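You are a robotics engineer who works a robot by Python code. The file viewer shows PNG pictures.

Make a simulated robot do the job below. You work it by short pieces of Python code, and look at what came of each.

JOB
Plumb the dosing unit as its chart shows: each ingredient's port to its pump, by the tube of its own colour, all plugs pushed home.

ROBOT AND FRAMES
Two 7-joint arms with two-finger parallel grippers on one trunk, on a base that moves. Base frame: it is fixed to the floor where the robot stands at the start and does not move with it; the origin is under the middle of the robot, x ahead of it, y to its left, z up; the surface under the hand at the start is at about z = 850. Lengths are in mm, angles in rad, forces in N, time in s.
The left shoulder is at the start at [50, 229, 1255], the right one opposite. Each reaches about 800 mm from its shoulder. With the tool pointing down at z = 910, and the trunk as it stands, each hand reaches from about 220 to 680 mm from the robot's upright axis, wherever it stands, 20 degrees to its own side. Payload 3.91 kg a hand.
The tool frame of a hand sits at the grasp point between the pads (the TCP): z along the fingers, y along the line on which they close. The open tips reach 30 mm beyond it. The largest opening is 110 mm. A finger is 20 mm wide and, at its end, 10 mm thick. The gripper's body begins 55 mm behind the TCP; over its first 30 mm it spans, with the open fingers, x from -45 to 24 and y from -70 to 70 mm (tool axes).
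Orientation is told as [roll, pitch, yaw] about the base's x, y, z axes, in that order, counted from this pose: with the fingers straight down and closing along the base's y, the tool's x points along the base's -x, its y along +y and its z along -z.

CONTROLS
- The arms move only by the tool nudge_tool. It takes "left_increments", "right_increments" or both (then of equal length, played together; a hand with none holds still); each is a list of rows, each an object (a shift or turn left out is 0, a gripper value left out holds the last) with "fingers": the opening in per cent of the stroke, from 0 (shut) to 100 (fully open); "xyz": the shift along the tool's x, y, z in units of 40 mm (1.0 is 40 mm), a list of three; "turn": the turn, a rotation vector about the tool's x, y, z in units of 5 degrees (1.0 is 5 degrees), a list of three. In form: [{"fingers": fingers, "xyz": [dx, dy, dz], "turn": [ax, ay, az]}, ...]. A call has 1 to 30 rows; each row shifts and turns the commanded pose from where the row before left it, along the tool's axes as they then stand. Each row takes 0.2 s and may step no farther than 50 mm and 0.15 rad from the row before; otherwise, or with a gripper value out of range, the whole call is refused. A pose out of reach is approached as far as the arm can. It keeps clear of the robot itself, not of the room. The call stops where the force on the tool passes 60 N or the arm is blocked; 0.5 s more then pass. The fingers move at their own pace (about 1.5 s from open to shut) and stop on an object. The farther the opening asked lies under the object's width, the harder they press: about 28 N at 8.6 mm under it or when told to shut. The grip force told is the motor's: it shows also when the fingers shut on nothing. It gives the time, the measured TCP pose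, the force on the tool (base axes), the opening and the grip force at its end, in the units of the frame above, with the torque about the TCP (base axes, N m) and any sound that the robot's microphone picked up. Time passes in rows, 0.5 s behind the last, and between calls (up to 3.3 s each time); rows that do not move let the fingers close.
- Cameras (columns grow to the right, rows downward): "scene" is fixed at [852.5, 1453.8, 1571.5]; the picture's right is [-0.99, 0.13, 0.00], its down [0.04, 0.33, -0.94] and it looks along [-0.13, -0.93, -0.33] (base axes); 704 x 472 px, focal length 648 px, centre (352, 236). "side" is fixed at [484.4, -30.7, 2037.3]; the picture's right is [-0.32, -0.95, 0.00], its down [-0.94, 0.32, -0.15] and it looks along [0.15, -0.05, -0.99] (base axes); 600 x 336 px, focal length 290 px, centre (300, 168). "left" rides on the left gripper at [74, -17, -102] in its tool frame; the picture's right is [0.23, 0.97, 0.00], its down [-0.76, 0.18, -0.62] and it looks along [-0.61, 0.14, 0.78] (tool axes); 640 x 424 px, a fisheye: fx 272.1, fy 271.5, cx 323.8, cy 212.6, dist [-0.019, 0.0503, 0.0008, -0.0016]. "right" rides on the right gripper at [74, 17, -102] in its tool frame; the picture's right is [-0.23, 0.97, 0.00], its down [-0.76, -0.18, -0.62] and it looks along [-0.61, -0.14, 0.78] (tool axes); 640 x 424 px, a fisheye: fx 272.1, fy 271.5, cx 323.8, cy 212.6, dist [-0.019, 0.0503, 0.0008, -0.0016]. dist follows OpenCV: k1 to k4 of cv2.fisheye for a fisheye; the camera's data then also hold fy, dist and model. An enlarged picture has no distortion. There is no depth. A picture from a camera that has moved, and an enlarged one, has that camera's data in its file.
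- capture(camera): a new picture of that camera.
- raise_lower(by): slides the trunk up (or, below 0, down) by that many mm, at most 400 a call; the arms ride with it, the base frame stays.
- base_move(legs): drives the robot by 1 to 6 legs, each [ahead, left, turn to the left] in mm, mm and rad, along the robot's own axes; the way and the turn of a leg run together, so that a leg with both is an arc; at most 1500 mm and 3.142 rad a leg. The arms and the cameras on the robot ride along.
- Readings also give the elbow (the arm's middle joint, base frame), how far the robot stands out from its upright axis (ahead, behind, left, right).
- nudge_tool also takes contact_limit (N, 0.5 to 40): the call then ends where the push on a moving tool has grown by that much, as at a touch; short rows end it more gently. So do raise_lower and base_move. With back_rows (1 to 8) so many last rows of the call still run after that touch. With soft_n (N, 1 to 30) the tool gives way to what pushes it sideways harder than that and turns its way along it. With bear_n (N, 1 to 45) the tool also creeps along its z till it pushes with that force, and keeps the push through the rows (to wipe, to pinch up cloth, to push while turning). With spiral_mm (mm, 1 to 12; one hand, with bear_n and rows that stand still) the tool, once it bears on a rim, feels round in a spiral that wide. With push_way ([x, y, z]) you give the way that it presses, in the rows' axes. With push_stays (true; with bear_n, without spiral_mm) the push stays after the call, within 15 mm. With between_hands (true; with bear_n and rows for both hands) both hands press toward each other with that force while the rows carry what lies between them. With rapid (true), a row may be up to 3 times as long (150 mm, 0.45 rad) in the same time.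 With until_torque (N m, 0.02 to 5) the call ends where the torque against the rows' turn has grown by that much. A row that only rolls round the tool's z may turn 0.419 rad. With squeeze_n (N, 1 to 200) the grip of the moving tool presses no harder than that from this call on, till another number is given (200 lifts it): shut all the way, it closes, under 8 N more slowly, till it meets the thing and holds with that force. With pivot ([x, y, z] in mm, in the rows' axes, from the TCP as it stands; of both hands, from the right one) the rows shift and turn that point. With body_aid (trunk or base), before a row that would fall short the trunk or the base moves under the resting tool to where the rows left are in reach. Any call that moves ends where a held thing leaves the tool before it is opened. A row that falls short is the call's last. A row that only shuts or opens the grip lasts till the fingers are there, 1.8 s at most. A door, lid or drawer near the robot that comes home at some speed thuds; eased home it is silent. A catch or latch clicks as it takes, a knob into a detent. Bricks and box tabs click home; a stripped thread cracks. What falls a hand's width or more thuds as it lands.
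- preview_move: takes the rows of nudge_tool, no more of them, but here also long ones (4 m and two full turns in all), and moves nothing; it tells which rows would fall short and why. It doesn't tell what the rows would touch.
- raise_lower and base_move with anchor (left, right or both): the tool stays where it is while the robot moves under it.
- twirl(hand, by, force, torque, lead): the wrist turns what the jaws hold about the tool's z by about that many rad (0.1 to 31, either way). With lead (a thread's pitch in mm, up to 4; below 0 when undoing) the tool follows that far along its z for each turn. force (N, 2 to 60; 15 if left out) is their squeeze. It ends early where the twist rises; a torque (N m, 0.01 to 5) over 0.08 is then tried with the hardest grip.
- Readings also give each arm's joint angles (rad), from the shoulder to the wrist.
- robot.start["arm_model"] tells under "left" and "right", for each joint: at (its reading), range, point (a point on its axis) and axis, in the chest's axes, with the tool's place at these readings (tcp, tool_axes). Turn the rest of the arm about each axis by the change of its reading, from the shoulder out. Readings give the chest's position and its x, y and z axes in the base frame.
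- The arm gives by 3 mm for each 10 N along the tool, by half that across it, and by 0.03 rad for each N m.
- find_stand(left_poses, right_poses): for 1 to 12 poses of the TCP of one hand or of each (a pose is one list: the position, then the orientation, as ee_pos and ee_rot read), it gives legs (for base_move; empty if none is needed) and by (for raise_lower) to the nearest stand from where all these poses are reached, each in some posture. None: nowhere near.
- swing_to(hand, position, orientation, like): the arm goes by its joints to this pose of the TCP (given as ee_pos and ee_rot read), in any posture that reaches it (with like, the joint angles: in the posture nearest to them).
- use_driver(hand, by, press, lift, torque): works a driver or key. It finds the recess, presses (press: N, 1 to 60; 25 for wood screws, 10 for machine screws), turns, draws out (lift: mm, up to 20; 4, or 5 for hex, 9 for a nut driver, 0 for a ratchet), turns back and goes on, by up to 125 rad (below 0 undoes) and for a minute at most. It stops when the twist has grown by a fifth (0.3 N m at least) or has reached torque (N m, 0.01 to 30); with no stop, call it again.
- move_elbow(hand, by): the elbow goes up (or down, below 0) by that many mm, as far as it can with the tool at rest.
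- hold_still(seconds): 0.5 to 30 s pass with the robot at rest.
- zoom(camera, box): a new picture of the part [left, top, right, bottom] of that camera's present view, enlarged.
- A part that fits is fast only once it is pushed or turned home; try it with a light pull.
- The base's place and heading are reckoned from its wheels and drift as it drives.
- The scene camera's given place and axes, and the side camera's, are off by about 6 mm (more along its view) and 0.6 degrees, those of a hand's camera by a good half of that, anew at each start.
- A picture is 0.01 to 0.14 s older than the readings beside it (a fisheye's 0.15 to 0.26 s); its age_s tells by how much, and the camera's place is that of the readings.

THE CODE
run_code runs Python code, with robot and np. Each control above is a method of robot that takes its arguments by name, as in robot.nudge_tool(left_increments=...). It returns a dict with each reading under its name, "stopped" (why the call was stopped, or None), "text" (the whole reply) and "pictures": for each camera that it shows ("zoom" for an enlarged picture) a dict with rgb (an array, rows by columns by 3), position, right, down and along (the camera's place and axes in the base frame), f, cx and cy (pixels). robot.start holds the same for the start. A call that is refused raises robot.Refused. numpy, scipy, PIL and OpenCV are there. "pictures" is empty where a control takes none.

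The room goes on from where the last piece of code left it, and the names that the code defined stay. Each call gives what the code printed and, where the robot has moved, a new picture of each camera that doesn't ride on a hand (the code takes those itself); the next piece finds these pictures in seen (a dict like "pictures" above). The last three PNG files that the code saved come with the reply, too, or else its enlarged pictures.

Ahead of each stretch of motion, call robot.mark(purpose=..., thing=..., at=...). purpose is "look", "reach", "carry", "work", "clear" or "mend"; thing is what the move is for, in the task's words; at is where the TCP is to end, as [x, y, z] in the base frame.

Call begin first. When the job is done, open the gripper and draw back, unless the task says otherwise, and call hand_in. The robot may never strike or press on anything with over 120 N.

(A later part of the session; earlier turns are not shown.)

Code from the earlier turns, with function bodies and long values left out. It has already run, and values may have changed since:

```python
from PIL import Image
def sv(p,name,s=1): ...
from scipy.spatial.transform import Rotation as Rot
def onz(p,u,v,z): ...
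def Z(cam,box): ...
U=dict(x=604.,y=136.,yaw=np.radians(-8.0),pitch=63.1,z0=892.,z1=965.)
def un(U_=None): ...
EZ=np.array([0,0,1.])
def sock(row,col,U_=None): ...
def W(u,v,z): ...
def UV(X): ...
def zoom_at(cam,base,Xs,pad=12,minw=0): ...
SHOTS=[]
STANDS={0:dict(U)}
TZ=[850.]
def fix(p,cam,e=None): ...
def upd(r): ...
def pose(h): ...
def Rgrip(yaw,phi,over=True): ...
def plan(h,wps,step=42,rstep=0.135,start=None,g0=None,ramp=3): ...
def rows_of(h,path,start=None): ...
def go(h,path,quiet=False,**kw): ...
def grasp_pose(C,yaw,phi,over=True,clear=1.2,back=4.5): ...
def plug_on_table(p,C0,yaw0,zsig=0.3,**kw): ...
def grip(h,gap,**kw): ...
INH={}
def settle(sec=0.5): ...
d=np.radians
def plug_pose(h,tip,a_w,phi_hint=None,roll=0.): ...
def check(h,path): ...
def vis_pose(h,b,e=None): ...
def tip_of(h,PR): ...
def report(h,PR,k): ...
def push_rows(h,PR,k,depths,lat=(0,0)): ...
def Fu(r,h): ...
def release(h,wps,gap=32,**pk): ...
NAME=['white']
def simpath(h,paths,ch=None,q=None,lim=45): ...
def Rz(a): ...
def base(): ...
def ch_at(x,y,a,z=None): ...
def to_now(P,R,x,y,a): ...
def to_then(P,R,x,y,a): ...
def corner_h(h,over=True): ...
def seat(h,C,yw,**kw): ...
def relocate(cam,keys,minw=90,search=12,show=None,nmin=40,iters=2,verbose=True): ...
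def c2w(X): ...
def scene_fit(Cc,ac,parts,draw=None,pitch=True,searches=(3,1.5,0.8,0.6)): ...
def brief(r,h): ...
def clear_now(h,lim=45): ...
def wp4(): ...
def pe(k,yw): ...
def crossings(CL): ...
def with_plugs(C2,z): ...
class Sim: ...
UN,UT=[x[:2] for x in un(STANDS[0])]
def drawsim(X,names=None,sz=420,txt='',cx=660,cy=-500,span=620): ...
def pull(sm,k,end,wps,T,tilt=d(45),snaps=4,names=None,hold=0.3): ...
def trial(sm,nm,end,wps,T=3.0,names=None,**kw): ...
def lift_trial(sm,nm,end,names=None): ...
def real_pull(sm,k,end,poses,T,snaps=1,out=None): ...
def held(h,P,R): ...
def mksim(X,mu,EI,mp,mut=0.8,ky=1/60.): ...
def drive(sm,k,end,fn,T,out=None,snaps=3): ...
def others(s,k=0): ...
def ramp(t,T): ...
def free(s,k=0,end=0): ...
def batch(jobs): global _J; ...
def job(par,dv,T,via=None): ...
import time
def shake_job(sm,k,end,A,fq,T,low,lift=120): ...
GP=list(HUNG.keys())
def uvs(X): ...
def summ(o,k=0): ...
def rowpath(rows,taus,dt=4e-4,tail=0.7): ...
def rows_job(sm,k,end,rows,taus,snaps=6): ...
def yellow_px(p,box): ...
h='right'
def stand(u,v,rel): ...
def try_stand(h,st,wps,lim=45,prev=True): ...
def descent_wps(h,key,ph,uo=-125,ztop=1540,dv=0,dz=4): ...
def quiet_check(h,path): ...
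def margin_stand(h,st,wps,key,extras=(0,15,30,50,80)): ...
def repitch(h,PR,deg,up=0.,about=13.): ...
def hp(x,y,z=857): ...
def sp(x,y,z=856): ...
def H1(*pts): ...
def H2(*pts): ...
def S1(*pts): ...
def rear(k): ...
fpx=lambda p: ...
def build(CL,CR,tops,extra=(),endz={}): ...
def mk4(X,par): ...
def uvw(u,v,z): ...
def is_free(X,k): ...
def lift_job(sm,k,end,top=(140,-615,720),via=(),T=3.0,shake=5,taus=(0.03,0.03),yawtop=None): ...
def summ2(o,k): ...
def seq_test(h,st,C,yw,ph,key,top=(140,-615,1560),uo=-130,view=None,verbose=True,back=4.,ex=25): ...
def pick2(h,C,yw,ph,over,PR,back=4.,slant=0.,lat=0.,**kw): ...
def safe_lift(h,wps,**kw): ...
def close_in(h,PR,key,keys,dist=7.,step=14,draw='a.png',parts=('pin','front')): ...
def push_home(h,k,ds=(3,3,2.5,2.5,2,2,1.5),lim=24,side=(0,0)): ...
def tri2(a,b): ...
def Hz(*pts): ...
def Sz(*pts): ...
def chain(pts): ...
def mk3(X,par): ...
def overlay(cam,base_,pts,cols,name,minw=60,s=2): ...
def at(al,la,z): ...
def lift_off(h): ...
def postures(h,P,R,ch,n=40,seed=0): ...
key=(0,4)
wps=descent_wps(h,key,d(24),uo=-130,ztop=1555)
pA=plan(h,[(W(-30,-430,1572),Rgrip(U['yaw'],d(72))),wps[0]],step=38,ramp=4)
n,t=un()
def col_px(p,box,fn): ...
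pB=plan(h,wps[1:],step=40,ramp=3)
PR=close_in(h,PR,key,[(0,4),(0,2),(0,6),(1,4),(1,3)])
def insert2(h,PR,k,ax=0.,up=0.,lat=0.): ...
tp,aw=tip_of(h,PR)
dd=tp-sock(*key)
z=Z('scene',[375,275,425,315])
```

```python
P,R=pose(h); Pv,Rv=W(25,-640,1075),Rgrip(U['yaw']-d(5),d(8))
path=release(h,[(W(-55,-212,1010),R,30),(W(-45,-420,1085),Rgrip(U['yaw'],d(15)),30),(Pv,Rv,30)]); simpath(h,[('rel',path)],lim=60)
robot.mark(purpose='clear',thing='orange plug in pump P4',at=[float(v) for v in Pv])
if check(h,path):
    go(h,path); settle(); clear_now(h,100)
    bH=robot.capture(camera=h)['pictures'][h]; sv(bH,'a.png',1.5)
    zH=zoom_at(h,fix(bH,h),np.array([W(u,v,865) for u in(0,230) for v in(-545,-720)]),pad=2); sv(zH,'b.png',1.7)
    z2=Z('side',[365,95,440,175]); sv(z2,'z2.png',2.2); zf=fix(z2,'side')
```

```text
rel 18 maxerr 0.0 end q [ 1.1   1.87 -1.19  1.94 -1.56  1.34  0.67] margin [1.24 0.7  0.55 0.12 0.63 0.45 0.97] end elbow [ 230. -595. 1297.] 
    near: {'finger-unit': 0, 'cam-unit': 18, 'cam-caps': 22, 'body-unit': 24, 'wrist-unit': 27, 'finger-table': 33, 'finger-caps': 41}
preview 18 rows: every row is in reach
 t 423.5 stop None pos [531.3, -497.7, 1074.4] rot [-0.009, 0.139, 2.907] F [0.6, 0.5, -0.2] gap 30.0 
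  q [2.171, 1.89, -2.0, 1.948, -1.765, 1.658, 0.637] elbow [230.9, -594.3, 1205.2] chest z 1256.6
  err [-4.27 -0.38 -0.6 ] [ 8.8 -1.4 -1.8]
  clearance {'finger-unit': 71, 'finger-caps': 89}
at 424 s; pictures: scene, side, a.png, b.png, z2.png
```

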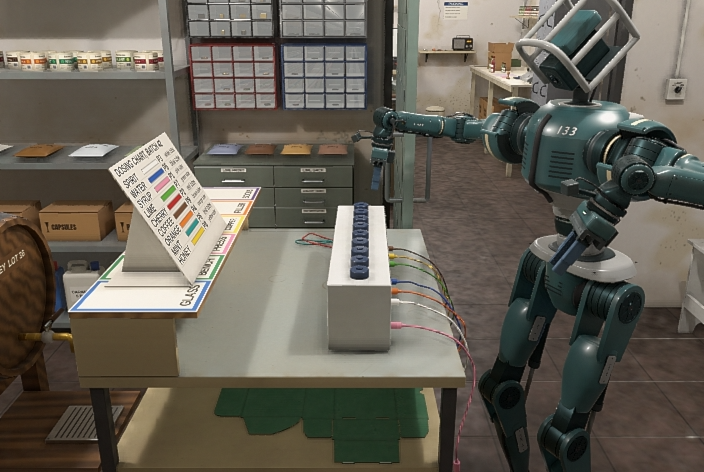

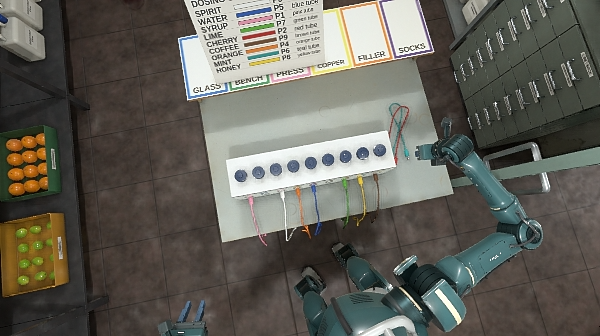

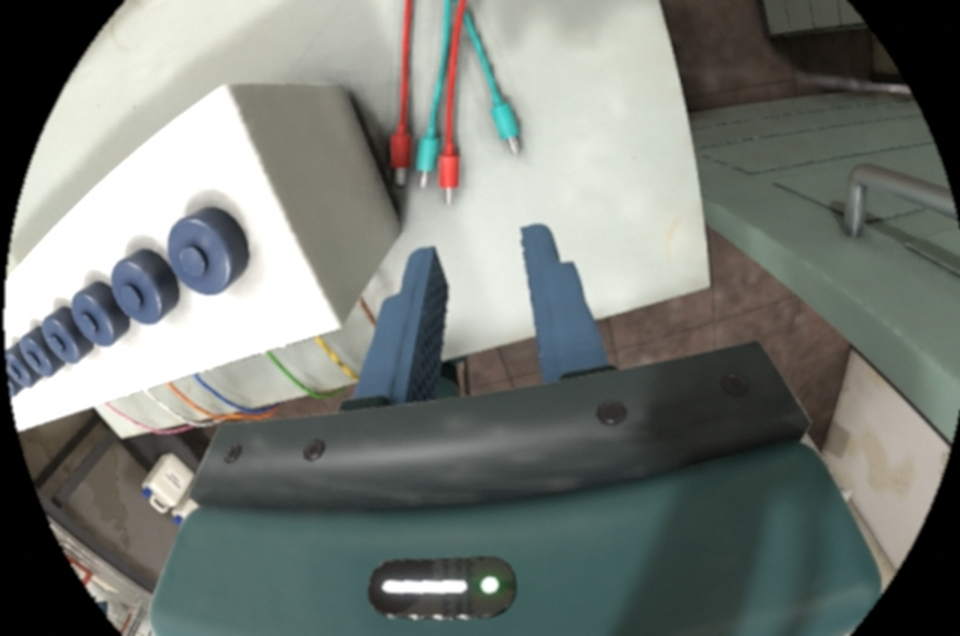

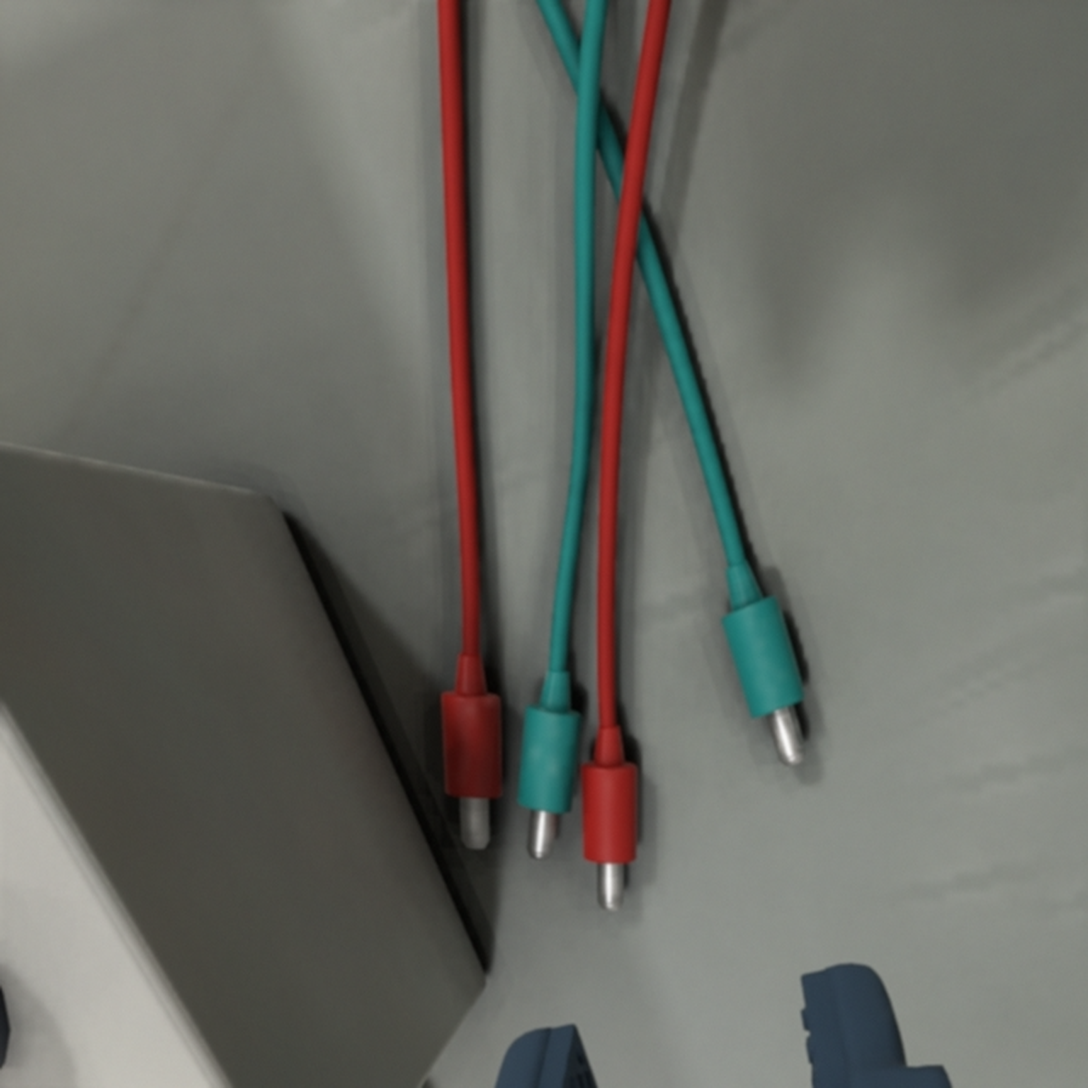

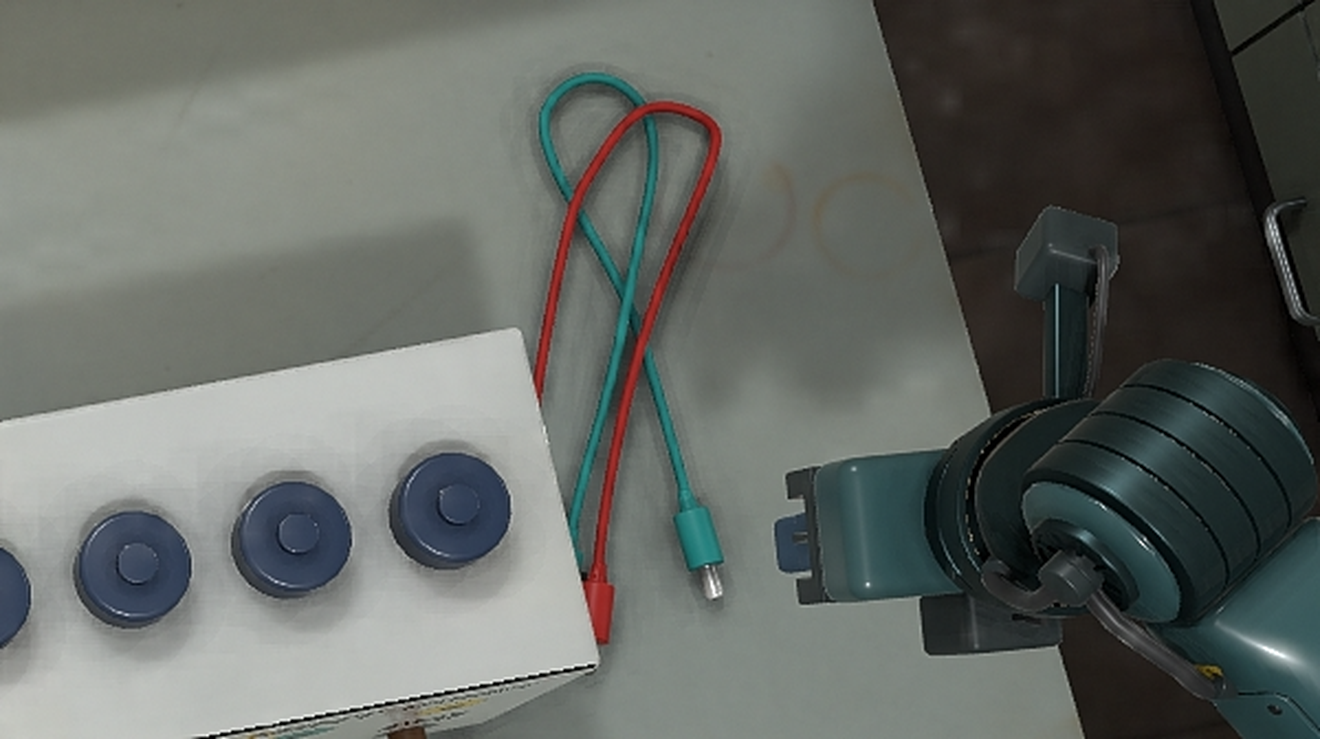

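```python
zHf=fix(zH,h); zHw=dict(zHf); zHw['position']=c2w(zHf['position']); Mw=Rz(STANDS[0]['yaw']-U['yaw'])
for k_ in('right','down','along'): zHw[k_]=Mw@np.array(zHf[k_])
PL={}
for k,(c0,c1) in {'Ta':((764,657),(792,760)),'Tb':((550,760),(541,853)),'Rb':((609,813),(611,905)),'Ra':((472,745),(476,845))}.items():
    A_=onz(zHf,c0[0]/1.7,c0[1]/1.7,858); B_=onz(zHf,c1[0]/1.7,c1[1]/1.7,858); y_=np.arctan2(*(B_-A_)[1::-1])
    C_,y_=plug_on_table(zHf,A_,y_,zsig=0.05,searches=(1.2,0.8,0.6)); PL[k]=(C_,y_); print(k,UV(C_).round(1),round(np.degrees(y_-U['yaw'])%360,1))
RAW={'T':Hz((750,605,8),(738,567,7),(700,420,3),(650,255,3),(600,125,2.5))+Sz((600,250,2.5),(575,205,2.5),(550,155,3),(545,115,3),(562,86,3),(595,77,3),(630,92,3),(650,125,3),(652,170,4),(640,240,7))+Hz((590,75,8),(583,250,7),(582,430,5),(568,580,6),(558,672,7.5),(554,708,8)),
 'R':Hz((471,693,8),(470,655,7.5),(465,450,4),(455,200,3),(449,20,4))+Sz((562,250,6),(575,205,8),(605,152,7),(640,113,9),(675,107,14),(708,118,20),(716,145,22),(700,195,21),(672,260,18))+Hz((645,90,14),(628,220,11),(613,380,8),(606,560,7),(608,728,7.5),(609,765,8))}
X2=np.array([chain(RAW[k]) for k in RAW]); NAMES=list(RAW)
S2={p:mk3(X2,p) for p in GP}
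def summ3(o,k):
    X=o[-1]; r=X[1-k]; pl=[]
    for i,j in((1,2),(-2,-3)):
        u,v=uvs(r[i]); a=r[i]-r[j]; pl.append('(%d,%d,%d°)'%(u,v,np.degrees(np.arctan2(a[:2]@UT,a[:2]@UN))%360))
    return summ2(o,k)[:5]+' low%d '%X[k,:,2].min()+''.join(pl)
t0=time.time(); R2={}
for nm,kw in {'up':dict(top=(130,-650,720)),'right':dict(top=(130,-700,720),via=[(70,-740,150)]),'back':dict(top=(60,-660,720),via=[(-60,-670,150)]),'fwd':dict(top=(200,-680,720),via=[(150,-730,200)])}.items():
    R2[nm]=batch([lift_job(S2[p],0,0,**kw) for p in GP]); print(nm,[summ3(o,0) for o in R2[nm]],int(time.time()-t0))
im=np.vstack([np.hstack([drawsim(S2[GP[0]].X,sz=240)]+[drawsim(R2[ke][j][-1],sz=240) for j in range(4)]) for ke in R2]); Image.fromarray(im).save('b.png')
```

```text
plug [ 570.5  -526.97  857.89] yaw 173.2 inl 49 / 56
Ta [  63.8 -664.3  857.9] 181.5
plug [ 574.4  -461.07  857.9 ] yaw 144.0 inl 43 / 56
Tb [  58.2 -598.5  857.9] 152.3
plug [ 554.22 -469.34  857.89] yaw 151.5 inl 51 / 56
Rb [  39.4 -609.6  857.9] 159.7
plug [ 587.12 -442.87  857.91] yaw 149.2 inl 52 / 56
Ra [  68.2 -578.7  857.9] 157.5
474 469 up ['shook low209 (120,-605,158°)(141,-591,131°)', 'FREE  low350 (192,-578,6°)(187,-624,336°)', 'FREE  low360 (281,-613,75°)(104,-574,90°)', 'shook low209 (70,-667,166°)(174,-588,191°)'] 36
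right ['shook low346 (247,-683,288°)(180,-601,233°)', 'FREE  low350 (214,-532,129°)(54,-632,152°)', 'shook low331 (271,-671,32°)(194,-615,23°)', 'shook low205 (197,-729,219°)(150,-650,239°)'] 78
back ['FREE  low343 (90,-560,161°)(38,-604,148°)', 'shook low342 (256,-612,110°)(106,-632,119°)', 'shook low214 (-11,-772,306°)(156,-648,338°)', 'FREE  low361 (83,-570,131°)(6,-586,125°)'] 112
fwd ['FREE  low340 (365,-701,239°)(294,-626,180°)', 'FREE  low395 (175,-585,155°)(119,-651,154°)', 'FREE  low367 (263,-626,352°)(237,-639,314°)', 'FREE  low359 (354,-683,316°)(268,-663,256°)'] 136
at 424 s; pictures: b.png
```

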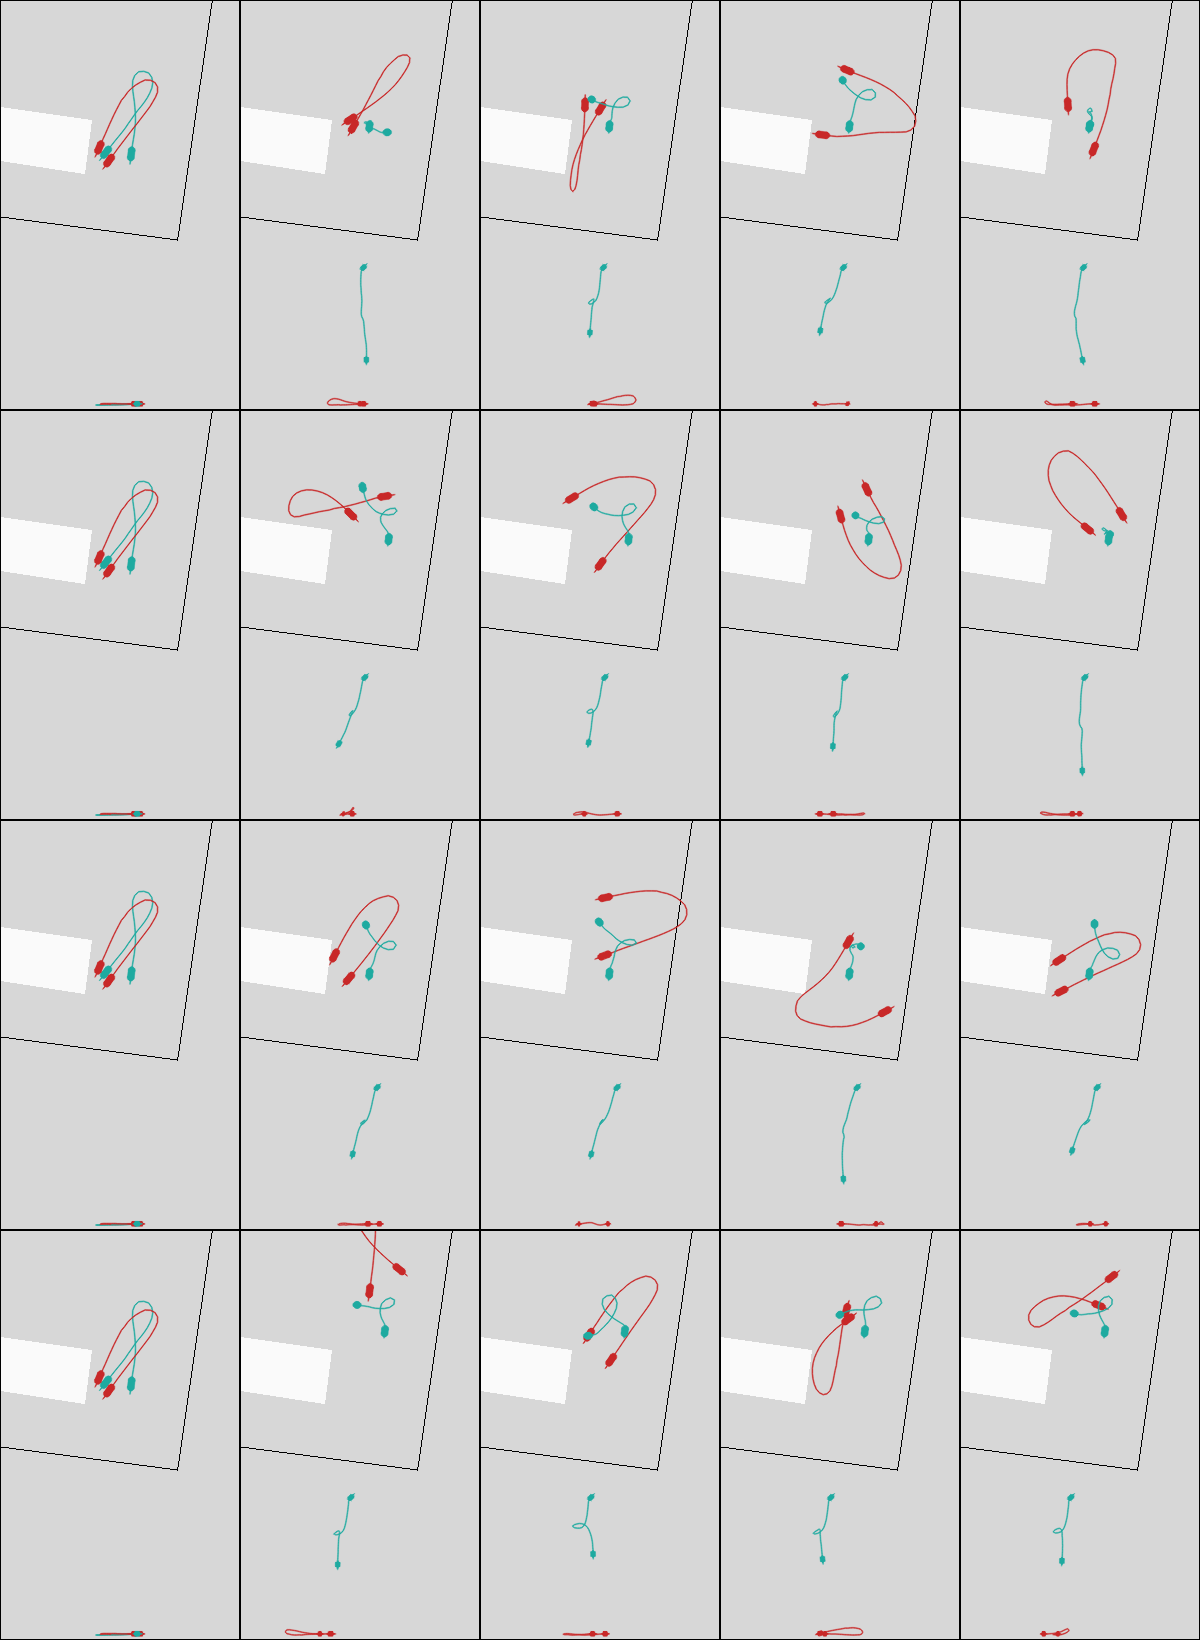

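```python
for px in [(485,975),(283,512)]: print('unit foot',UV(onz(zHf,px[0]/1.7,px[1]/1.7,850)).round(1))
def seq2(h,st,C,yw,ph,key,ov,top=(60,-620,1560),uo=-130,back=1.0,ex=20,verbose=False,turn=None,ptop=68,pmid=32):
    keep=INH[h]; Pg,Rg=grasp_pose(C,yw,ph,ov,clear=0,back=back); a=np.array([np.cos(yw),np.sin(yw),0]); INH[h]=(Rg.T@(np.r_[C[:2],TZ[0]+8]-Pg),Rg.T@a)
    s0=to_then(*pose(h),*st); n,t=un(); y0=U['yaw']; rel=(yw-y0)%(2*np.pi) if turn is None else turn
    p1=plan(h,[(Pg+EZ*100,Rg),(Pg,Rg)],start=s0); u0,v0,_=UV(Pg)
    p2=plan(h,[(Pg+EZ*150,Rg),(W(u0+10,v0,1200),Rgrip(y0+rel*0.65,d(10),ov)),(W(u0+15,v0,1370),Rgrip(y0+rel*0.25,d(25),ov)),(W(*top),Rgrip(y0,d(ptop),ov))],start=(Pg,Rg))
    v=UV(sock(*key))[1]; Pe,Re=plug_pose(h,sock(*key)-40*n+4*EZ,n)
    wp=[(W(uo,v,1555),Rgrip(y0,d(ptop),ov)),(W(uo,v,1250),Rgrip(y0,d(pmid),ov)),(W(uo,v,1020),Re),(Pe,Re)]
    p3=plan(h,wp,start=p2[-1][:2]); Pi,Ri=plug_pose(h,sock(*key)+n*17,n); p3=p3+[(p3[-1][0]-EZ*ex,p3[-1][1],None),(Pi-EZ*ex,Ri,None)]
    INH[h]=keep; thin=lambda p,m:p[::-1][::int(np.ceil(len(p)/m))][::-1]
    pp=thin(p1,4)+thin(p2,10)+thin(p3,16); ok,tx=quiet_check(h,[to_now(p,r,*st)+(g,) for p,r,g in pp])
    if verbose: simpath(h,[('pick',p1),('lift',p2),('desc',p3[:-2]),('in',[(Pi,Ri,None)])],ch_at(*st),lim=40)
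    return ok,len(thin(p1,4)),len(thin(p2,10)),tx[28:200]
Cr,yr=PL['Rb']; b0,a0=base(); stA=(b0[0],b0[1],a0)
print(seq2(h,stA,Cr,yr-d(4),d(26),(0,2),False,verbose=True))
for u,v,rel in [(-545,-300,0.47),(-560,-280,0.47),(-580,-280,0.5),(-560,-230,0.4),(-540,-200,0.3),(-600,-330,0.6)]:
    print(u,v,rel,seq2(h,stand(u,v,rel),Cr,yr-d(4),d(26),(0,2),False))
```

```text
unit foot [   3.7 -551.7  850. ]
unit foot [ 135.8 -552.4  850. ]
pick 10 maxerr 0.0 end q [ 0.96  1.27 -1.47  1.1  -1.22  1.43  0.6 ] margin [1.14 0.74 0.81 0.6  1.2  0.39 2.26] end elbow [ 369. -533. 1196.] 
    near: {'finger-table': 0, 'body-unit': 11, 'finger-shelves': 29, 'finger-unit': 29, 'body-caps': 34, 'box-unit': 38}
lift 29 maxerr 62.0 end q [ 2.78  1.15 -1.4   1.02 -1.82  1.87  2.94] margin [0.17 0.99 0.58 0.96 1.04 0.03 0.06] end elbow [ 323. -532. 1394.] 
    near: {'body-unit': 11, 'finger-table': 13, 'finger-unit': 29, 'body-caps': 34, 'box-unit': 38}
desc 32 maxerr 229.3 end q [ 1.29 -0.1  -0.87  0.47 -2.12  1.87  2.94] margin [0.19 0.27 1.16 0.44 0.74 0.14 0.06] end elbow [ 456. -147. 1184.] 
    near: {'finger-table': 37}
in 1 maxerr 117.6 end q [ 1.31 -0.1  -0.87  0.47 -2.12  1.87  2.94] margin [1.65 0.3  1.7  0.44 0.74 0.14 0.06] end elbow [ 457. -146. 1191.] 
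    near: {'finger-unit': 0, 'box-unit': 6, 'wrist-unit': 14, 'body-unit': 25, 'wrist-caps': 33, 'finger-table': 33}
(False, 4, 10, ' row 13, 14, 15, 16, 17, 18, 19, 20, 21, 22, 23, 24, 25, 26 (row 13: joint 2, 7 at its end (1 is at the shoulder); short by 25.0 mm and 0.14 rad; another posture of the arm')
-545 -300 0.47 (False, 4, 10, ' row 12, 13, 14, 15, 16, 17, 18, 19, 20, 21, 22, 23, 24, 25, 26 (row 12: joint 1, 7 at its end (1 is at the shoulder); short by 21.0 mm and 0.122 rad; another posture of th')
-560 -280 0.47 (False, 4, 10, ' row 13, 14, 16, 17, 18, 19, 20, 21, 22, 23, 24, 25, 26 (row 13: joint 6, 7 at its end (1 is at the shoulder); short by 41.0 mm and 0.227 rad; another posture of the arm re')
-580 -280 0.5 (False, 4, 10, ' row 4, 16, 17, 18, 19, 20, 21, 22, 23, 24, 25, 26 (row 4: the arm is stretched; short by 18.0 mm and 0.0 rad; another posture of the arm reaches the last pose; with body_a')
-560 -230 0.4 (False, 4, 10, ' row 4, 5, 16, 17, 18, 19, 20, 21, 22, 23, 24, 25, 26 (row 4: the arm is stretched; short by 54.0 mm and 0.0 rad; another posture of the arm reaches the last pose; with bod')
-540 -200 0.3 (False, 4, 10, ' row 4, 5, 16, 17, 18, 19, 20, 21, 22, 23, 24, 25, 26 (row 4: the arm is stretched; short by 67.0 mm and 0.0 rad; another posture of the arm reaches the last pose; with bod')
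-600 -330 0.6 (False, 4, 10, ' row 13, 14, 15, 16, 17, 18, 19, 20, 21, 22, 23, 24, 25, 26 (row 13: joint 6, 7 at its end (1 is at the shoulder); short by 59.0 mm and 0.314 rad; another posture of the ar')
at 424 s; pictures: scene, side
```

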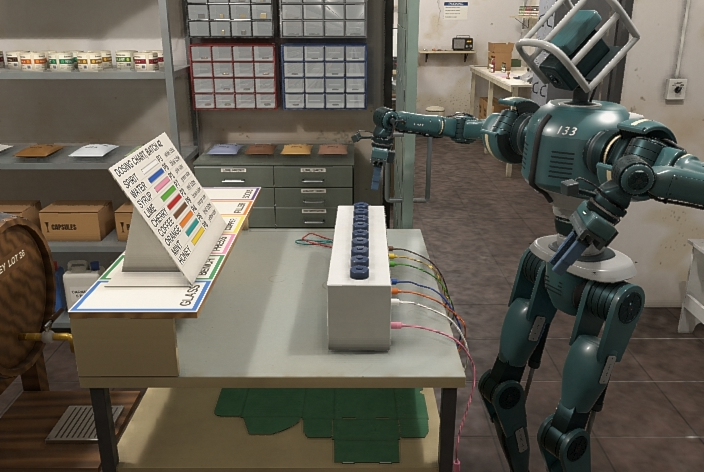

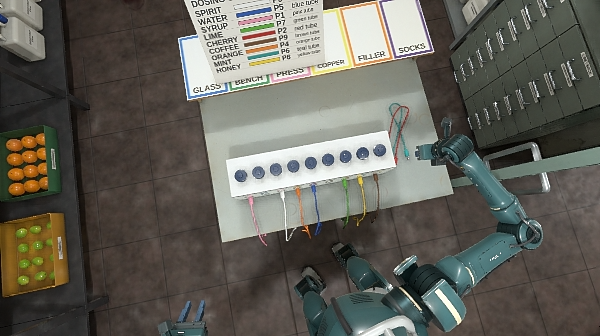

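```python
def Rroll(yaw,tilt,rho): return Rgrip(yaw,tilt,True)@Rz(rho)
def under_wps(Pg,Rg,key,top,uo=-130,ztop=1555,rtop=-115):
    y0=U['yaw']; u0,v0,_=UV(Pg); n,t=un(); v=UV(sock(*key))[1]; Pe,Re=plug_pose(h,sock(*key)-40*n+4*EZ,n)
    w2=[(Pg+EZ*150,Rg),(W(u0+10,v0,1200),Rroll(y0,d(5),d(rtop*0.2))),(W(u0+15,v0,1370),Rroll(y0,d(35),d(rtop*0.6))),(W(*top),Rroll(y0,d(68),d(rtop)))]
    w3=[(W(uo,v,ztop),Rroll(y0,d(68),d(-180))),(W(uo,v,1250),Rgrip(y0,d(32),False)),(W(uo,v,1020),Re),(Pe,Re)]
    return w2,w3
def seq3(h,st,C,yw,ph,key,top=(60,-620,1565),back=1.0,ex=20,verbose=False,st2=None,**kw):
    keep=INH[h]; Pg,Rg=grasp_pose(C,yw,ph,False,clear=0,back=back); a=np.array([np.cos(yw),np.sin(yw),0]); INH[h]=(Rg.T@(np.r_[C[:2],TZ[0]+8]-Pg),Rg.T@a)
    s0=to_then(*pose(h),*st); n,t=un(); w2,w3=under_wps(Pg,Rg,key,top,**kw); st2=st2 or st
    p1=plan(h,[(Pg+EZ*100,Rg),(Pg,Rg)],start=s0); p2=plan(h,w2,start=(Pg,Rg))
    p3=plan(h,w3,start=to_then(*to_now(*p2[-1][:2],*st),*st2)); Pi,Ri=plug_pose(h,sock(*key)+n*17,n); p3=p3+[(p3[-1][0]-EZ*ex,p3[-1][1],None),(Pi-EZ*ex,Ri,None)]
    INH[h]=keep; thin=lambda p,m:p[::-1][::int(np.ceil(len(p)/m))][::-1]
    pp=[to_now(p,r,*st)+(g,) for p,r,g in thin(p1,4)+thin(p2,10)]+[to_now(p,r,*st2)+(g,) for p,r,g in thin(p3,16)]; ok,tx=quiet_check(h,pp)
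    if verbose: q=simpath(h,[('pick',p1),('lift',p2)],ch_at(*st),lim=40); simpath(h,[('desc',p3[:-2]),('in',[(Pi,Ri,None)])],ch_at(*st2),q=q,lim=40)
    return ok,len(thin(p1,4)),len(thin(p2,10)),len(pp),tx[28:160]
print(seq3(h,stA,Cr,yr-d(4),d(26),(0,2),verbose=True))
for u,v,rel in [(-545,-300,0.47),(-545,-330,0.55),(-520,-260,0.5),(-500,-230,0.4),(-540,-280,0.6)]:
    print(u,v,rel,seq3(h,stand(u,v,rel),Cr,yr-d(4),d(26),(0,2)))
```

```text
pick 10 maxerr 0.0 end q [ 0.96  1.27 -1.47  1.1  -1.22  1.43  0.6 ] margin [1.14 0.74 0.81 0.6  1.2  0.39 2.26] end elbow [ 369. -533. 1196.] 
    near: {'finger-table': 0, 'body-unit': 11, 'finger-shelves': 29, 'finger-unit': 29, 'body-caps': 34, 'box-unit': 38}
lift 28 maxerr 2.4 end q [ 2.48  1.25 -1.19  1.54 -2.08  1.83 -1.64] margin [0.29 0.98 0.56 0.75 0.78 0.03 1.37] end elbow [ 343. -540. 1352.] 
    near: {'body-unit': 11, 'finger-table': 13, 'finger-unit': 29, 'body-caps': 34, 'box-unit': 38}
desc 33 maxerr 0.0 end q [ 1.44  0.01 -1.95  1.42 -2.09  1.36 -1.08] margin [0.23 0.18 0.59 0.74 0.78 0.08 1.22] end elbow [ 473. -174. 1208.] 
    near: {'finger-table': 37}
in 1 maxerr 0.0 end q [ 1.41  0.05 -1.93  1.27 -2.09  1.29 -1.25] margin [1.55 0.45 0.64 1.24 0.77 0.71 1.75] end elbow [ 477. -185. 1201.] 
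    near: {'finger-unit': 0, 'box-unit': 6, 'body-unit': 25, 'wrist-unit': 29, 'finger-table': 33}
(True, 4, 10, 26, '')
-545 -300 0.47 (True, 4, 10, 26, '')
-545 -330 0.55 (True, 4, 10, 26, '')
-520 -260 0.5 (True, 4, 10, 26, '')
-500 -230 0.4 (True, 4, 10, 26, '')
-540 -280 0.6 (False, 4, 10, 26, ' row 18, 19, 20, 21, 22, 23, 24, 25, 26 (row 18: joint 2, 6 at its end (1 is at the shoulder); short by 14.0 mm and 0.017 rad; anoth')
at 424 s; pictures: scene, side
```

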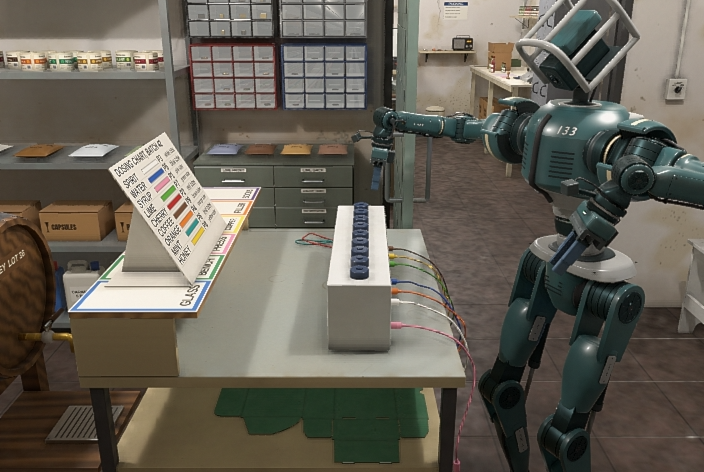

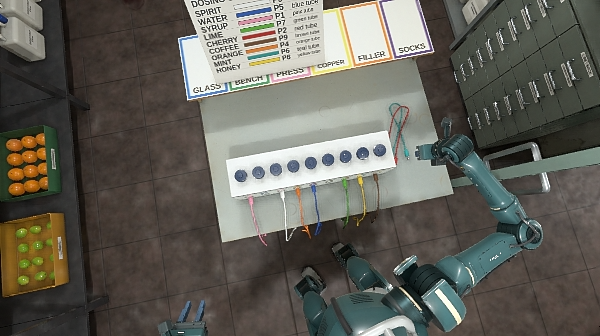

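```python
NAME[0]='red'; key=(0,2); ph=d(26); ar=np.array([np.cos(yr),np.sin(yr),0])
Pg,Rg=grasp_pose(Cr,yr-d(4),ph,False,clear=0,back=1.0)
Pl,Rl=grasp_pose(Cr+ar*25,yr-d(12),ph,False,clear=0,back=1.0); vt=W(0,1,0)-W(0,0,0)
robot.mark(purpose='reach',thing='red tube plug',at=[float(v) for v in Pg])
path=plan(h,[(Pl+EZ*115-vt*22,Rl,23),(Pl+EZ*30-vt*3,Rl,23)],step=30); simpath(h,[('hover',path)],lim=60)
if check(h,path):
    go(h,path); settle(); clear_now(h,60)
    b=robot.capture(camera=h)['pictures'][h]; zO=zoom_at(h,fix(b,h),np.array([Cr+ar*40,Cr-ar*35]),pad=25,minw=150); PR=vis_pose(h,b); zOf=fix(zO,h); sv(b,'b.png',1.4)
    C,yw=plug_on_table(zOf,Cr,yr,zsig=0.05,draw='a.png',searches=(2.5,1.2,0.6)); print(C-Cr,np.degrees(yw-yr))
    z2=Z('side',[375,130,440,180]); sv(z2,'z2.png',2)
```

```text
hover 11 maxerr 0.0 end q [ 0.88  1.43 -1.36  1.34 -1.19  1.39  0.81] margin [1.14 0.72 0.81 0.58 1.19 0.43 2.15] end elbow [ 338. -560. 1220.] 
    near: {'body-unit': 11, 'finger-unit': 24, 'finger-table': 29, 'box-unit': 33, 'body-caps': 43, 'wrist-unit': 44, 'finger-shelves': 59}
preview 11 rows: every row is in reach
 t 426.6 stop None pos [540.8, -467.1, 909.3] rot [0.002, -0.451, 2.437] F [0.1, -1.0, -0.9] gap 22.9 
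  q [1.649, 1.395, -2.267, 1.332, -1.023, 1.285, 0.752] elbow [356.0, -552.4, 1243.4] chest z 1253.5
  err [ 1.27 -0.15 -1.95] [-3.2 -1.   4. ]
  clearance {'body-unit': 11, 'finger-unit': 24, 'finger-table': 27, 'box-unit': 33, 'wrist-unit': 44, 'body-caps': 44, 'finger-shelves': 57}
plug [ 554.11 -468.43  857.92] yaw 152.0 inl 47 / 56
[-0.12  0.91  0.03] 0.5426322292007875
at 427 s; pictures: scene, side, b.png, a.png, z2.png
```

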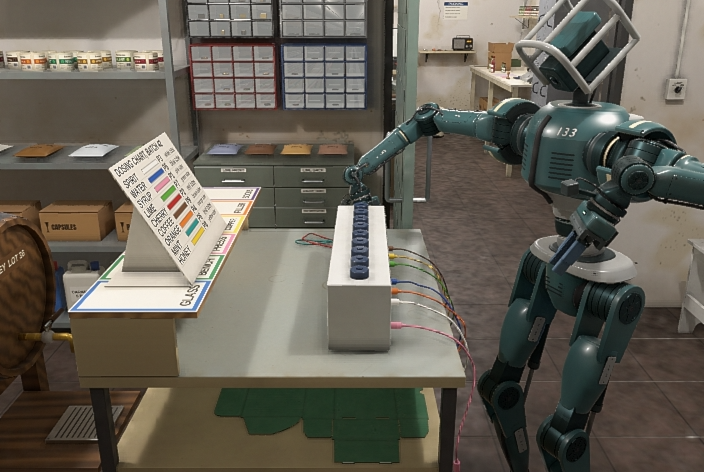

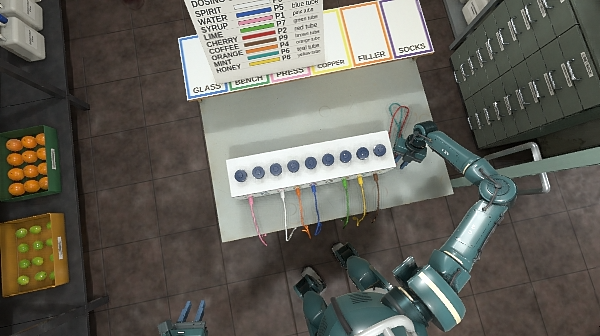

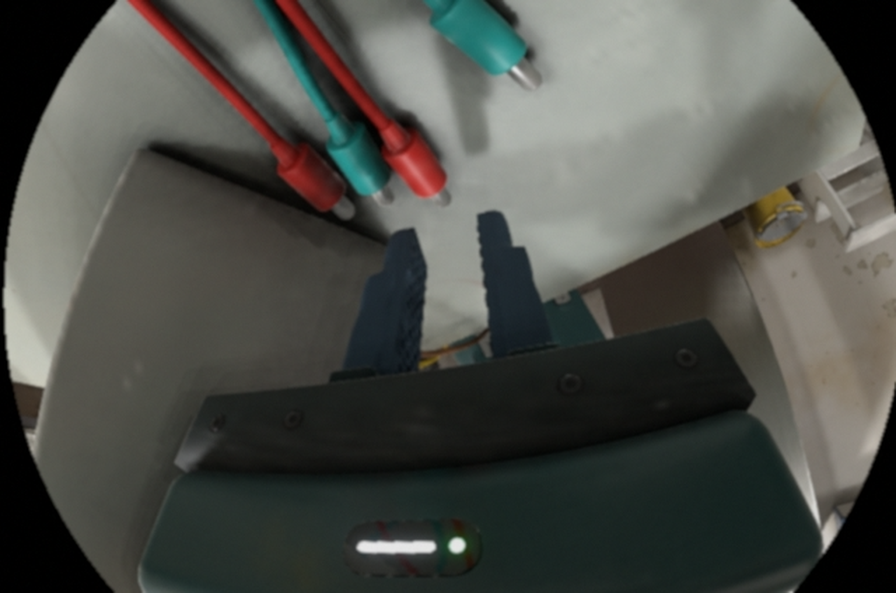

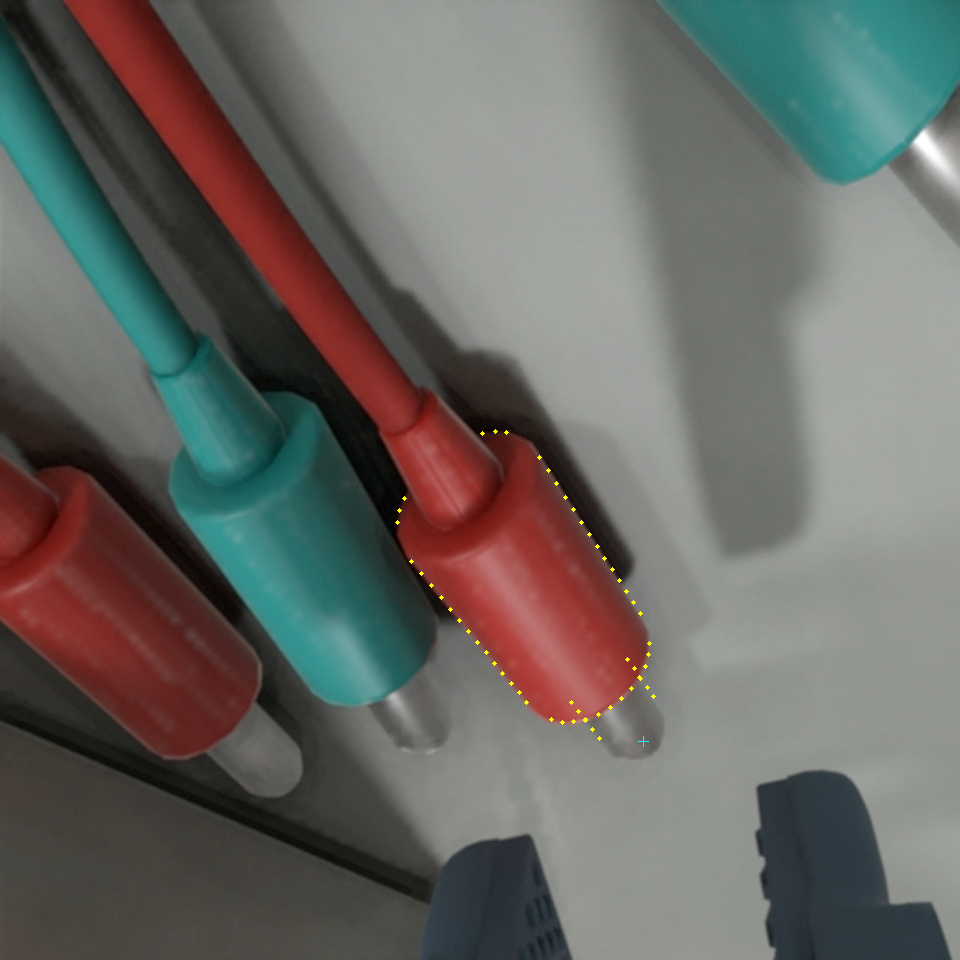

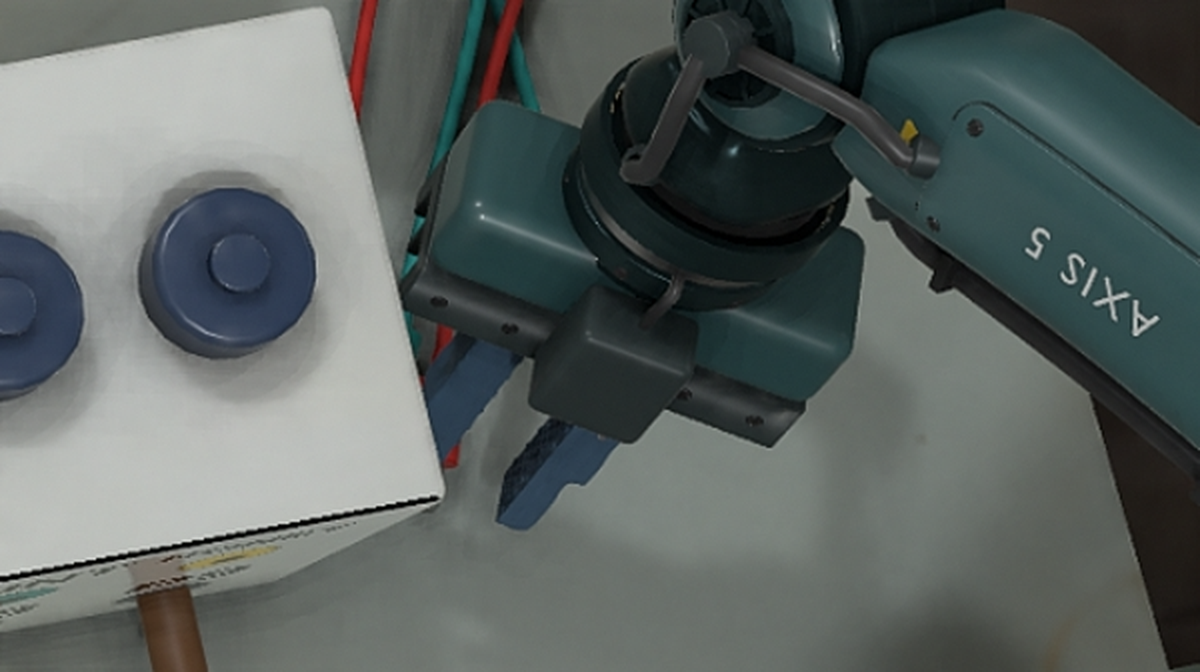

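```python
ar=np.array([np.cos(yw),np.sin(yw),0]); lr=np.cross(EZ,ar)
def gp(al,dy,z,lat=1.0):
    P_,R_=grasp_pose(C+ar*al+lr*lat,yw-d(dy),ph,False,clear=0,back=1.0); return (P_+EZ*z,R_,None)
path=[gp(26,12,24),gp(26.5,12,17),gp(27,12,10),gp(27,12,5),gp(26.5,12,2.2),gp(23,11,1.6),gp(18,9,1.6),gp(13,7,1.6),gp(8,5,1.6),gp(4,3.5,1.6),gp(1.5,3,1.6),gp(0.3,3,1.6)]
simpath(h,[('land',path)],lim=30)
if check(h,path):
    r=upd(robot.nudge_tool(right_increments=rows_of(h,path,PR),contact_limit=6)); brief(r,h); settle(); print('corner',corner_h(h,False)); clear_now(h,40)
    b=robot.capture(camera=h)['pictures'][h]; zO=zoom_at(h,fix(b,h),np.array([C+ar*30,C-ar*35]),pad=25,minw=150); PR=vis_pose(h,b); zOf=fix(zO,h); sv(zO,'b.png',1.5)
```

```text
land 12 maxerr 0.0 end q [ 0.91  1.28 -1.38  1.13 -1.26  1.46  0.6 ] margin [1.62 1.15 0.65 1.09 1.61 0.55 2.22] end elbow [ 367. -537. 1191.] 
    near: {'finger-table': 1, 'body-unit': 7, 'finger-unit': 21, 'box-unit': 29}
preview 12 rows: every row is in reach
 t 430.0 stop None pos [559.5, -474.2, 881.2] rot [0.002, -0.457, 2.596] F [0.4, 0.0, 1.1] gap 22.9 
  q [1.435, 1.248, -2.15, 1.127, -0.981, 1.304, 0.531] elbow [392.1, -526.9, 1228.8] chest z 1254.8
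corner 0.26151706815846865
  clearance {'finger-table': 0, 'body-unit': 12, 'finger-shelves': 30, 'finger-unit': 31, 'box-unit': 39}
at 430 s; pictures: scene, side, b.png
```

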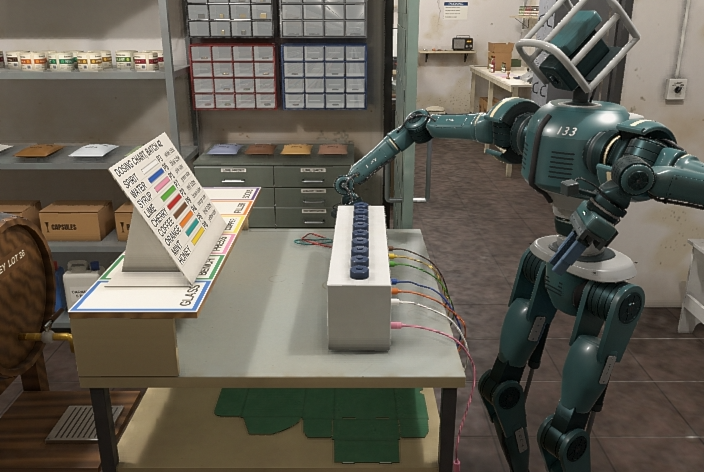

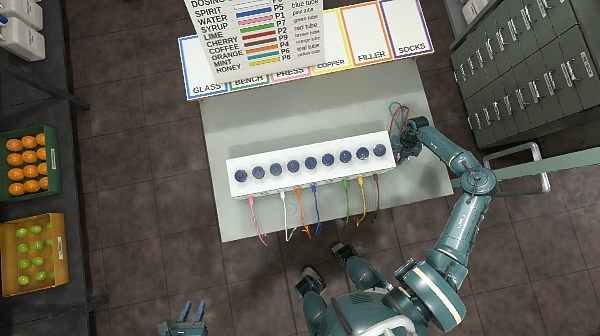

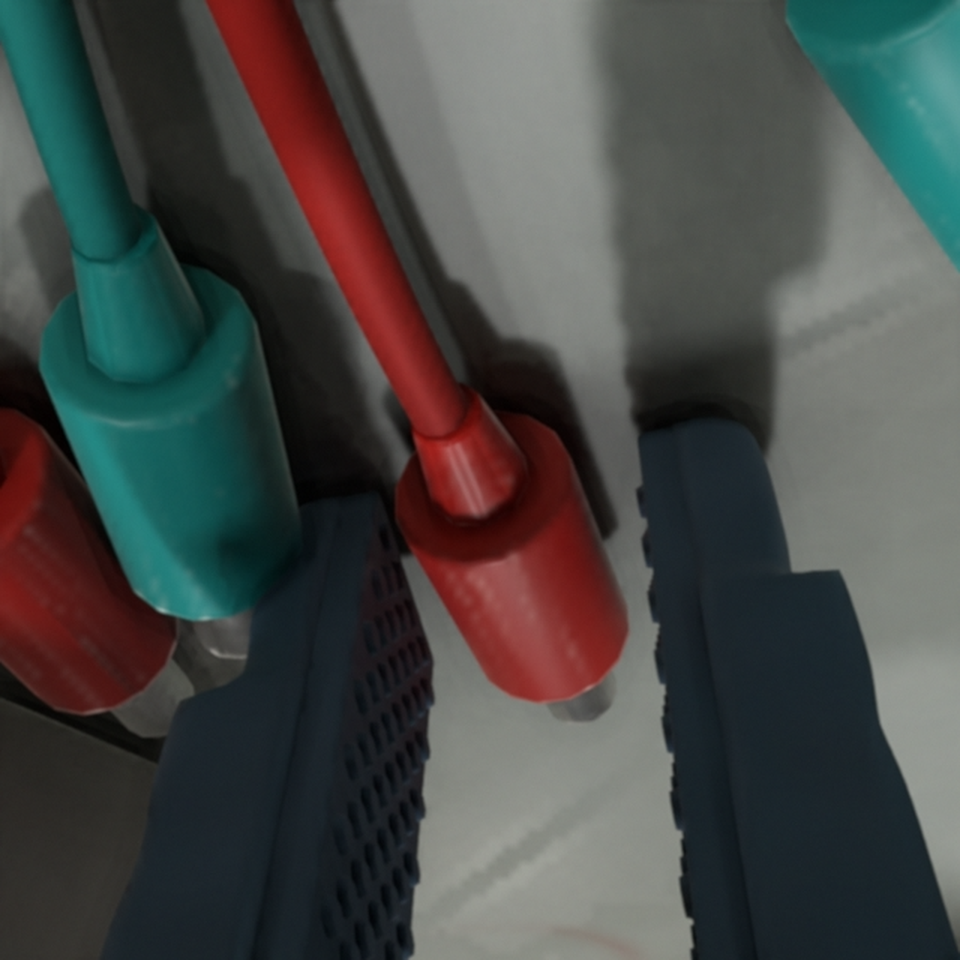

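```python
C,yw=plug_on_table(zOf,C,yw,zsig=0.05,draw='b.png',searches=(2.5,1.2,0.6),parts=('side','front','rear'))
Pg,Rg=grasp_pose(C,yw-d(2),ph,False,clear=0,back=1.2); print('to go',Rz(-yw)@(Pg-PR[0]),np.degrees(Rot.from_matrix(Rg@PR[1].T).as_rotvec()))
path=[(np.r_[Pg[:2],PR[0][2]+dz],Rg,None) for dz in (0,-0.8,-1.6,-2.4)]
r=upd(robot.nudge_tool(right_increments=rows_of(h,path,PR),contact_limit=3)); print('touch',bool(r['stopped']),'corner %.1f'%corner_h(h,False),r['right_wrist_force'])
grip(h,0); seat(h,C,yw)
Ptop=W(60,-620,1565)
if INH[h][0][2]<26.6:
    robot.mark(purpose='carry',thing='red tube to pump P2',at=[float(v) for v in Ptop]); print(lift_off(h))
    b=robot.capture(camera=h)['pictures'][h]; sv(b,'c.png',1.4)
```

```text
plug [ 553.73 -468.29  857.89] yaw 151.8 inl 38 / 46
to go [-0.27 -0.99 -1.48] [ 0.02 -0.18  0.96]
touch True corner 0.1 [0.2, 0.7, 0.2]
 t 432.6 stop None pos [561.4, -472.9, 881.4] rot [-0.011, -0.453, 2.619] F [-0.2, -0.9, 0.5] gap 14.4 
  q [1.435, 1.251, -2.147, 1.133, -0.986, 1.297, 0.517] elbow [391.8, -526.8, 1228.6] chest z 1254.8
in hand [ 3.34 -0.31 24.51] [-0.9   0.    0.44] d(ax,lat,down) [-1.22 -0.31  0.  ] pitch,yaw deg [0. 0.] inl 7 / 56
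gap 14.4 None
True
at 434 s; pictures: scene, side, b.png, a.png, c.png
```

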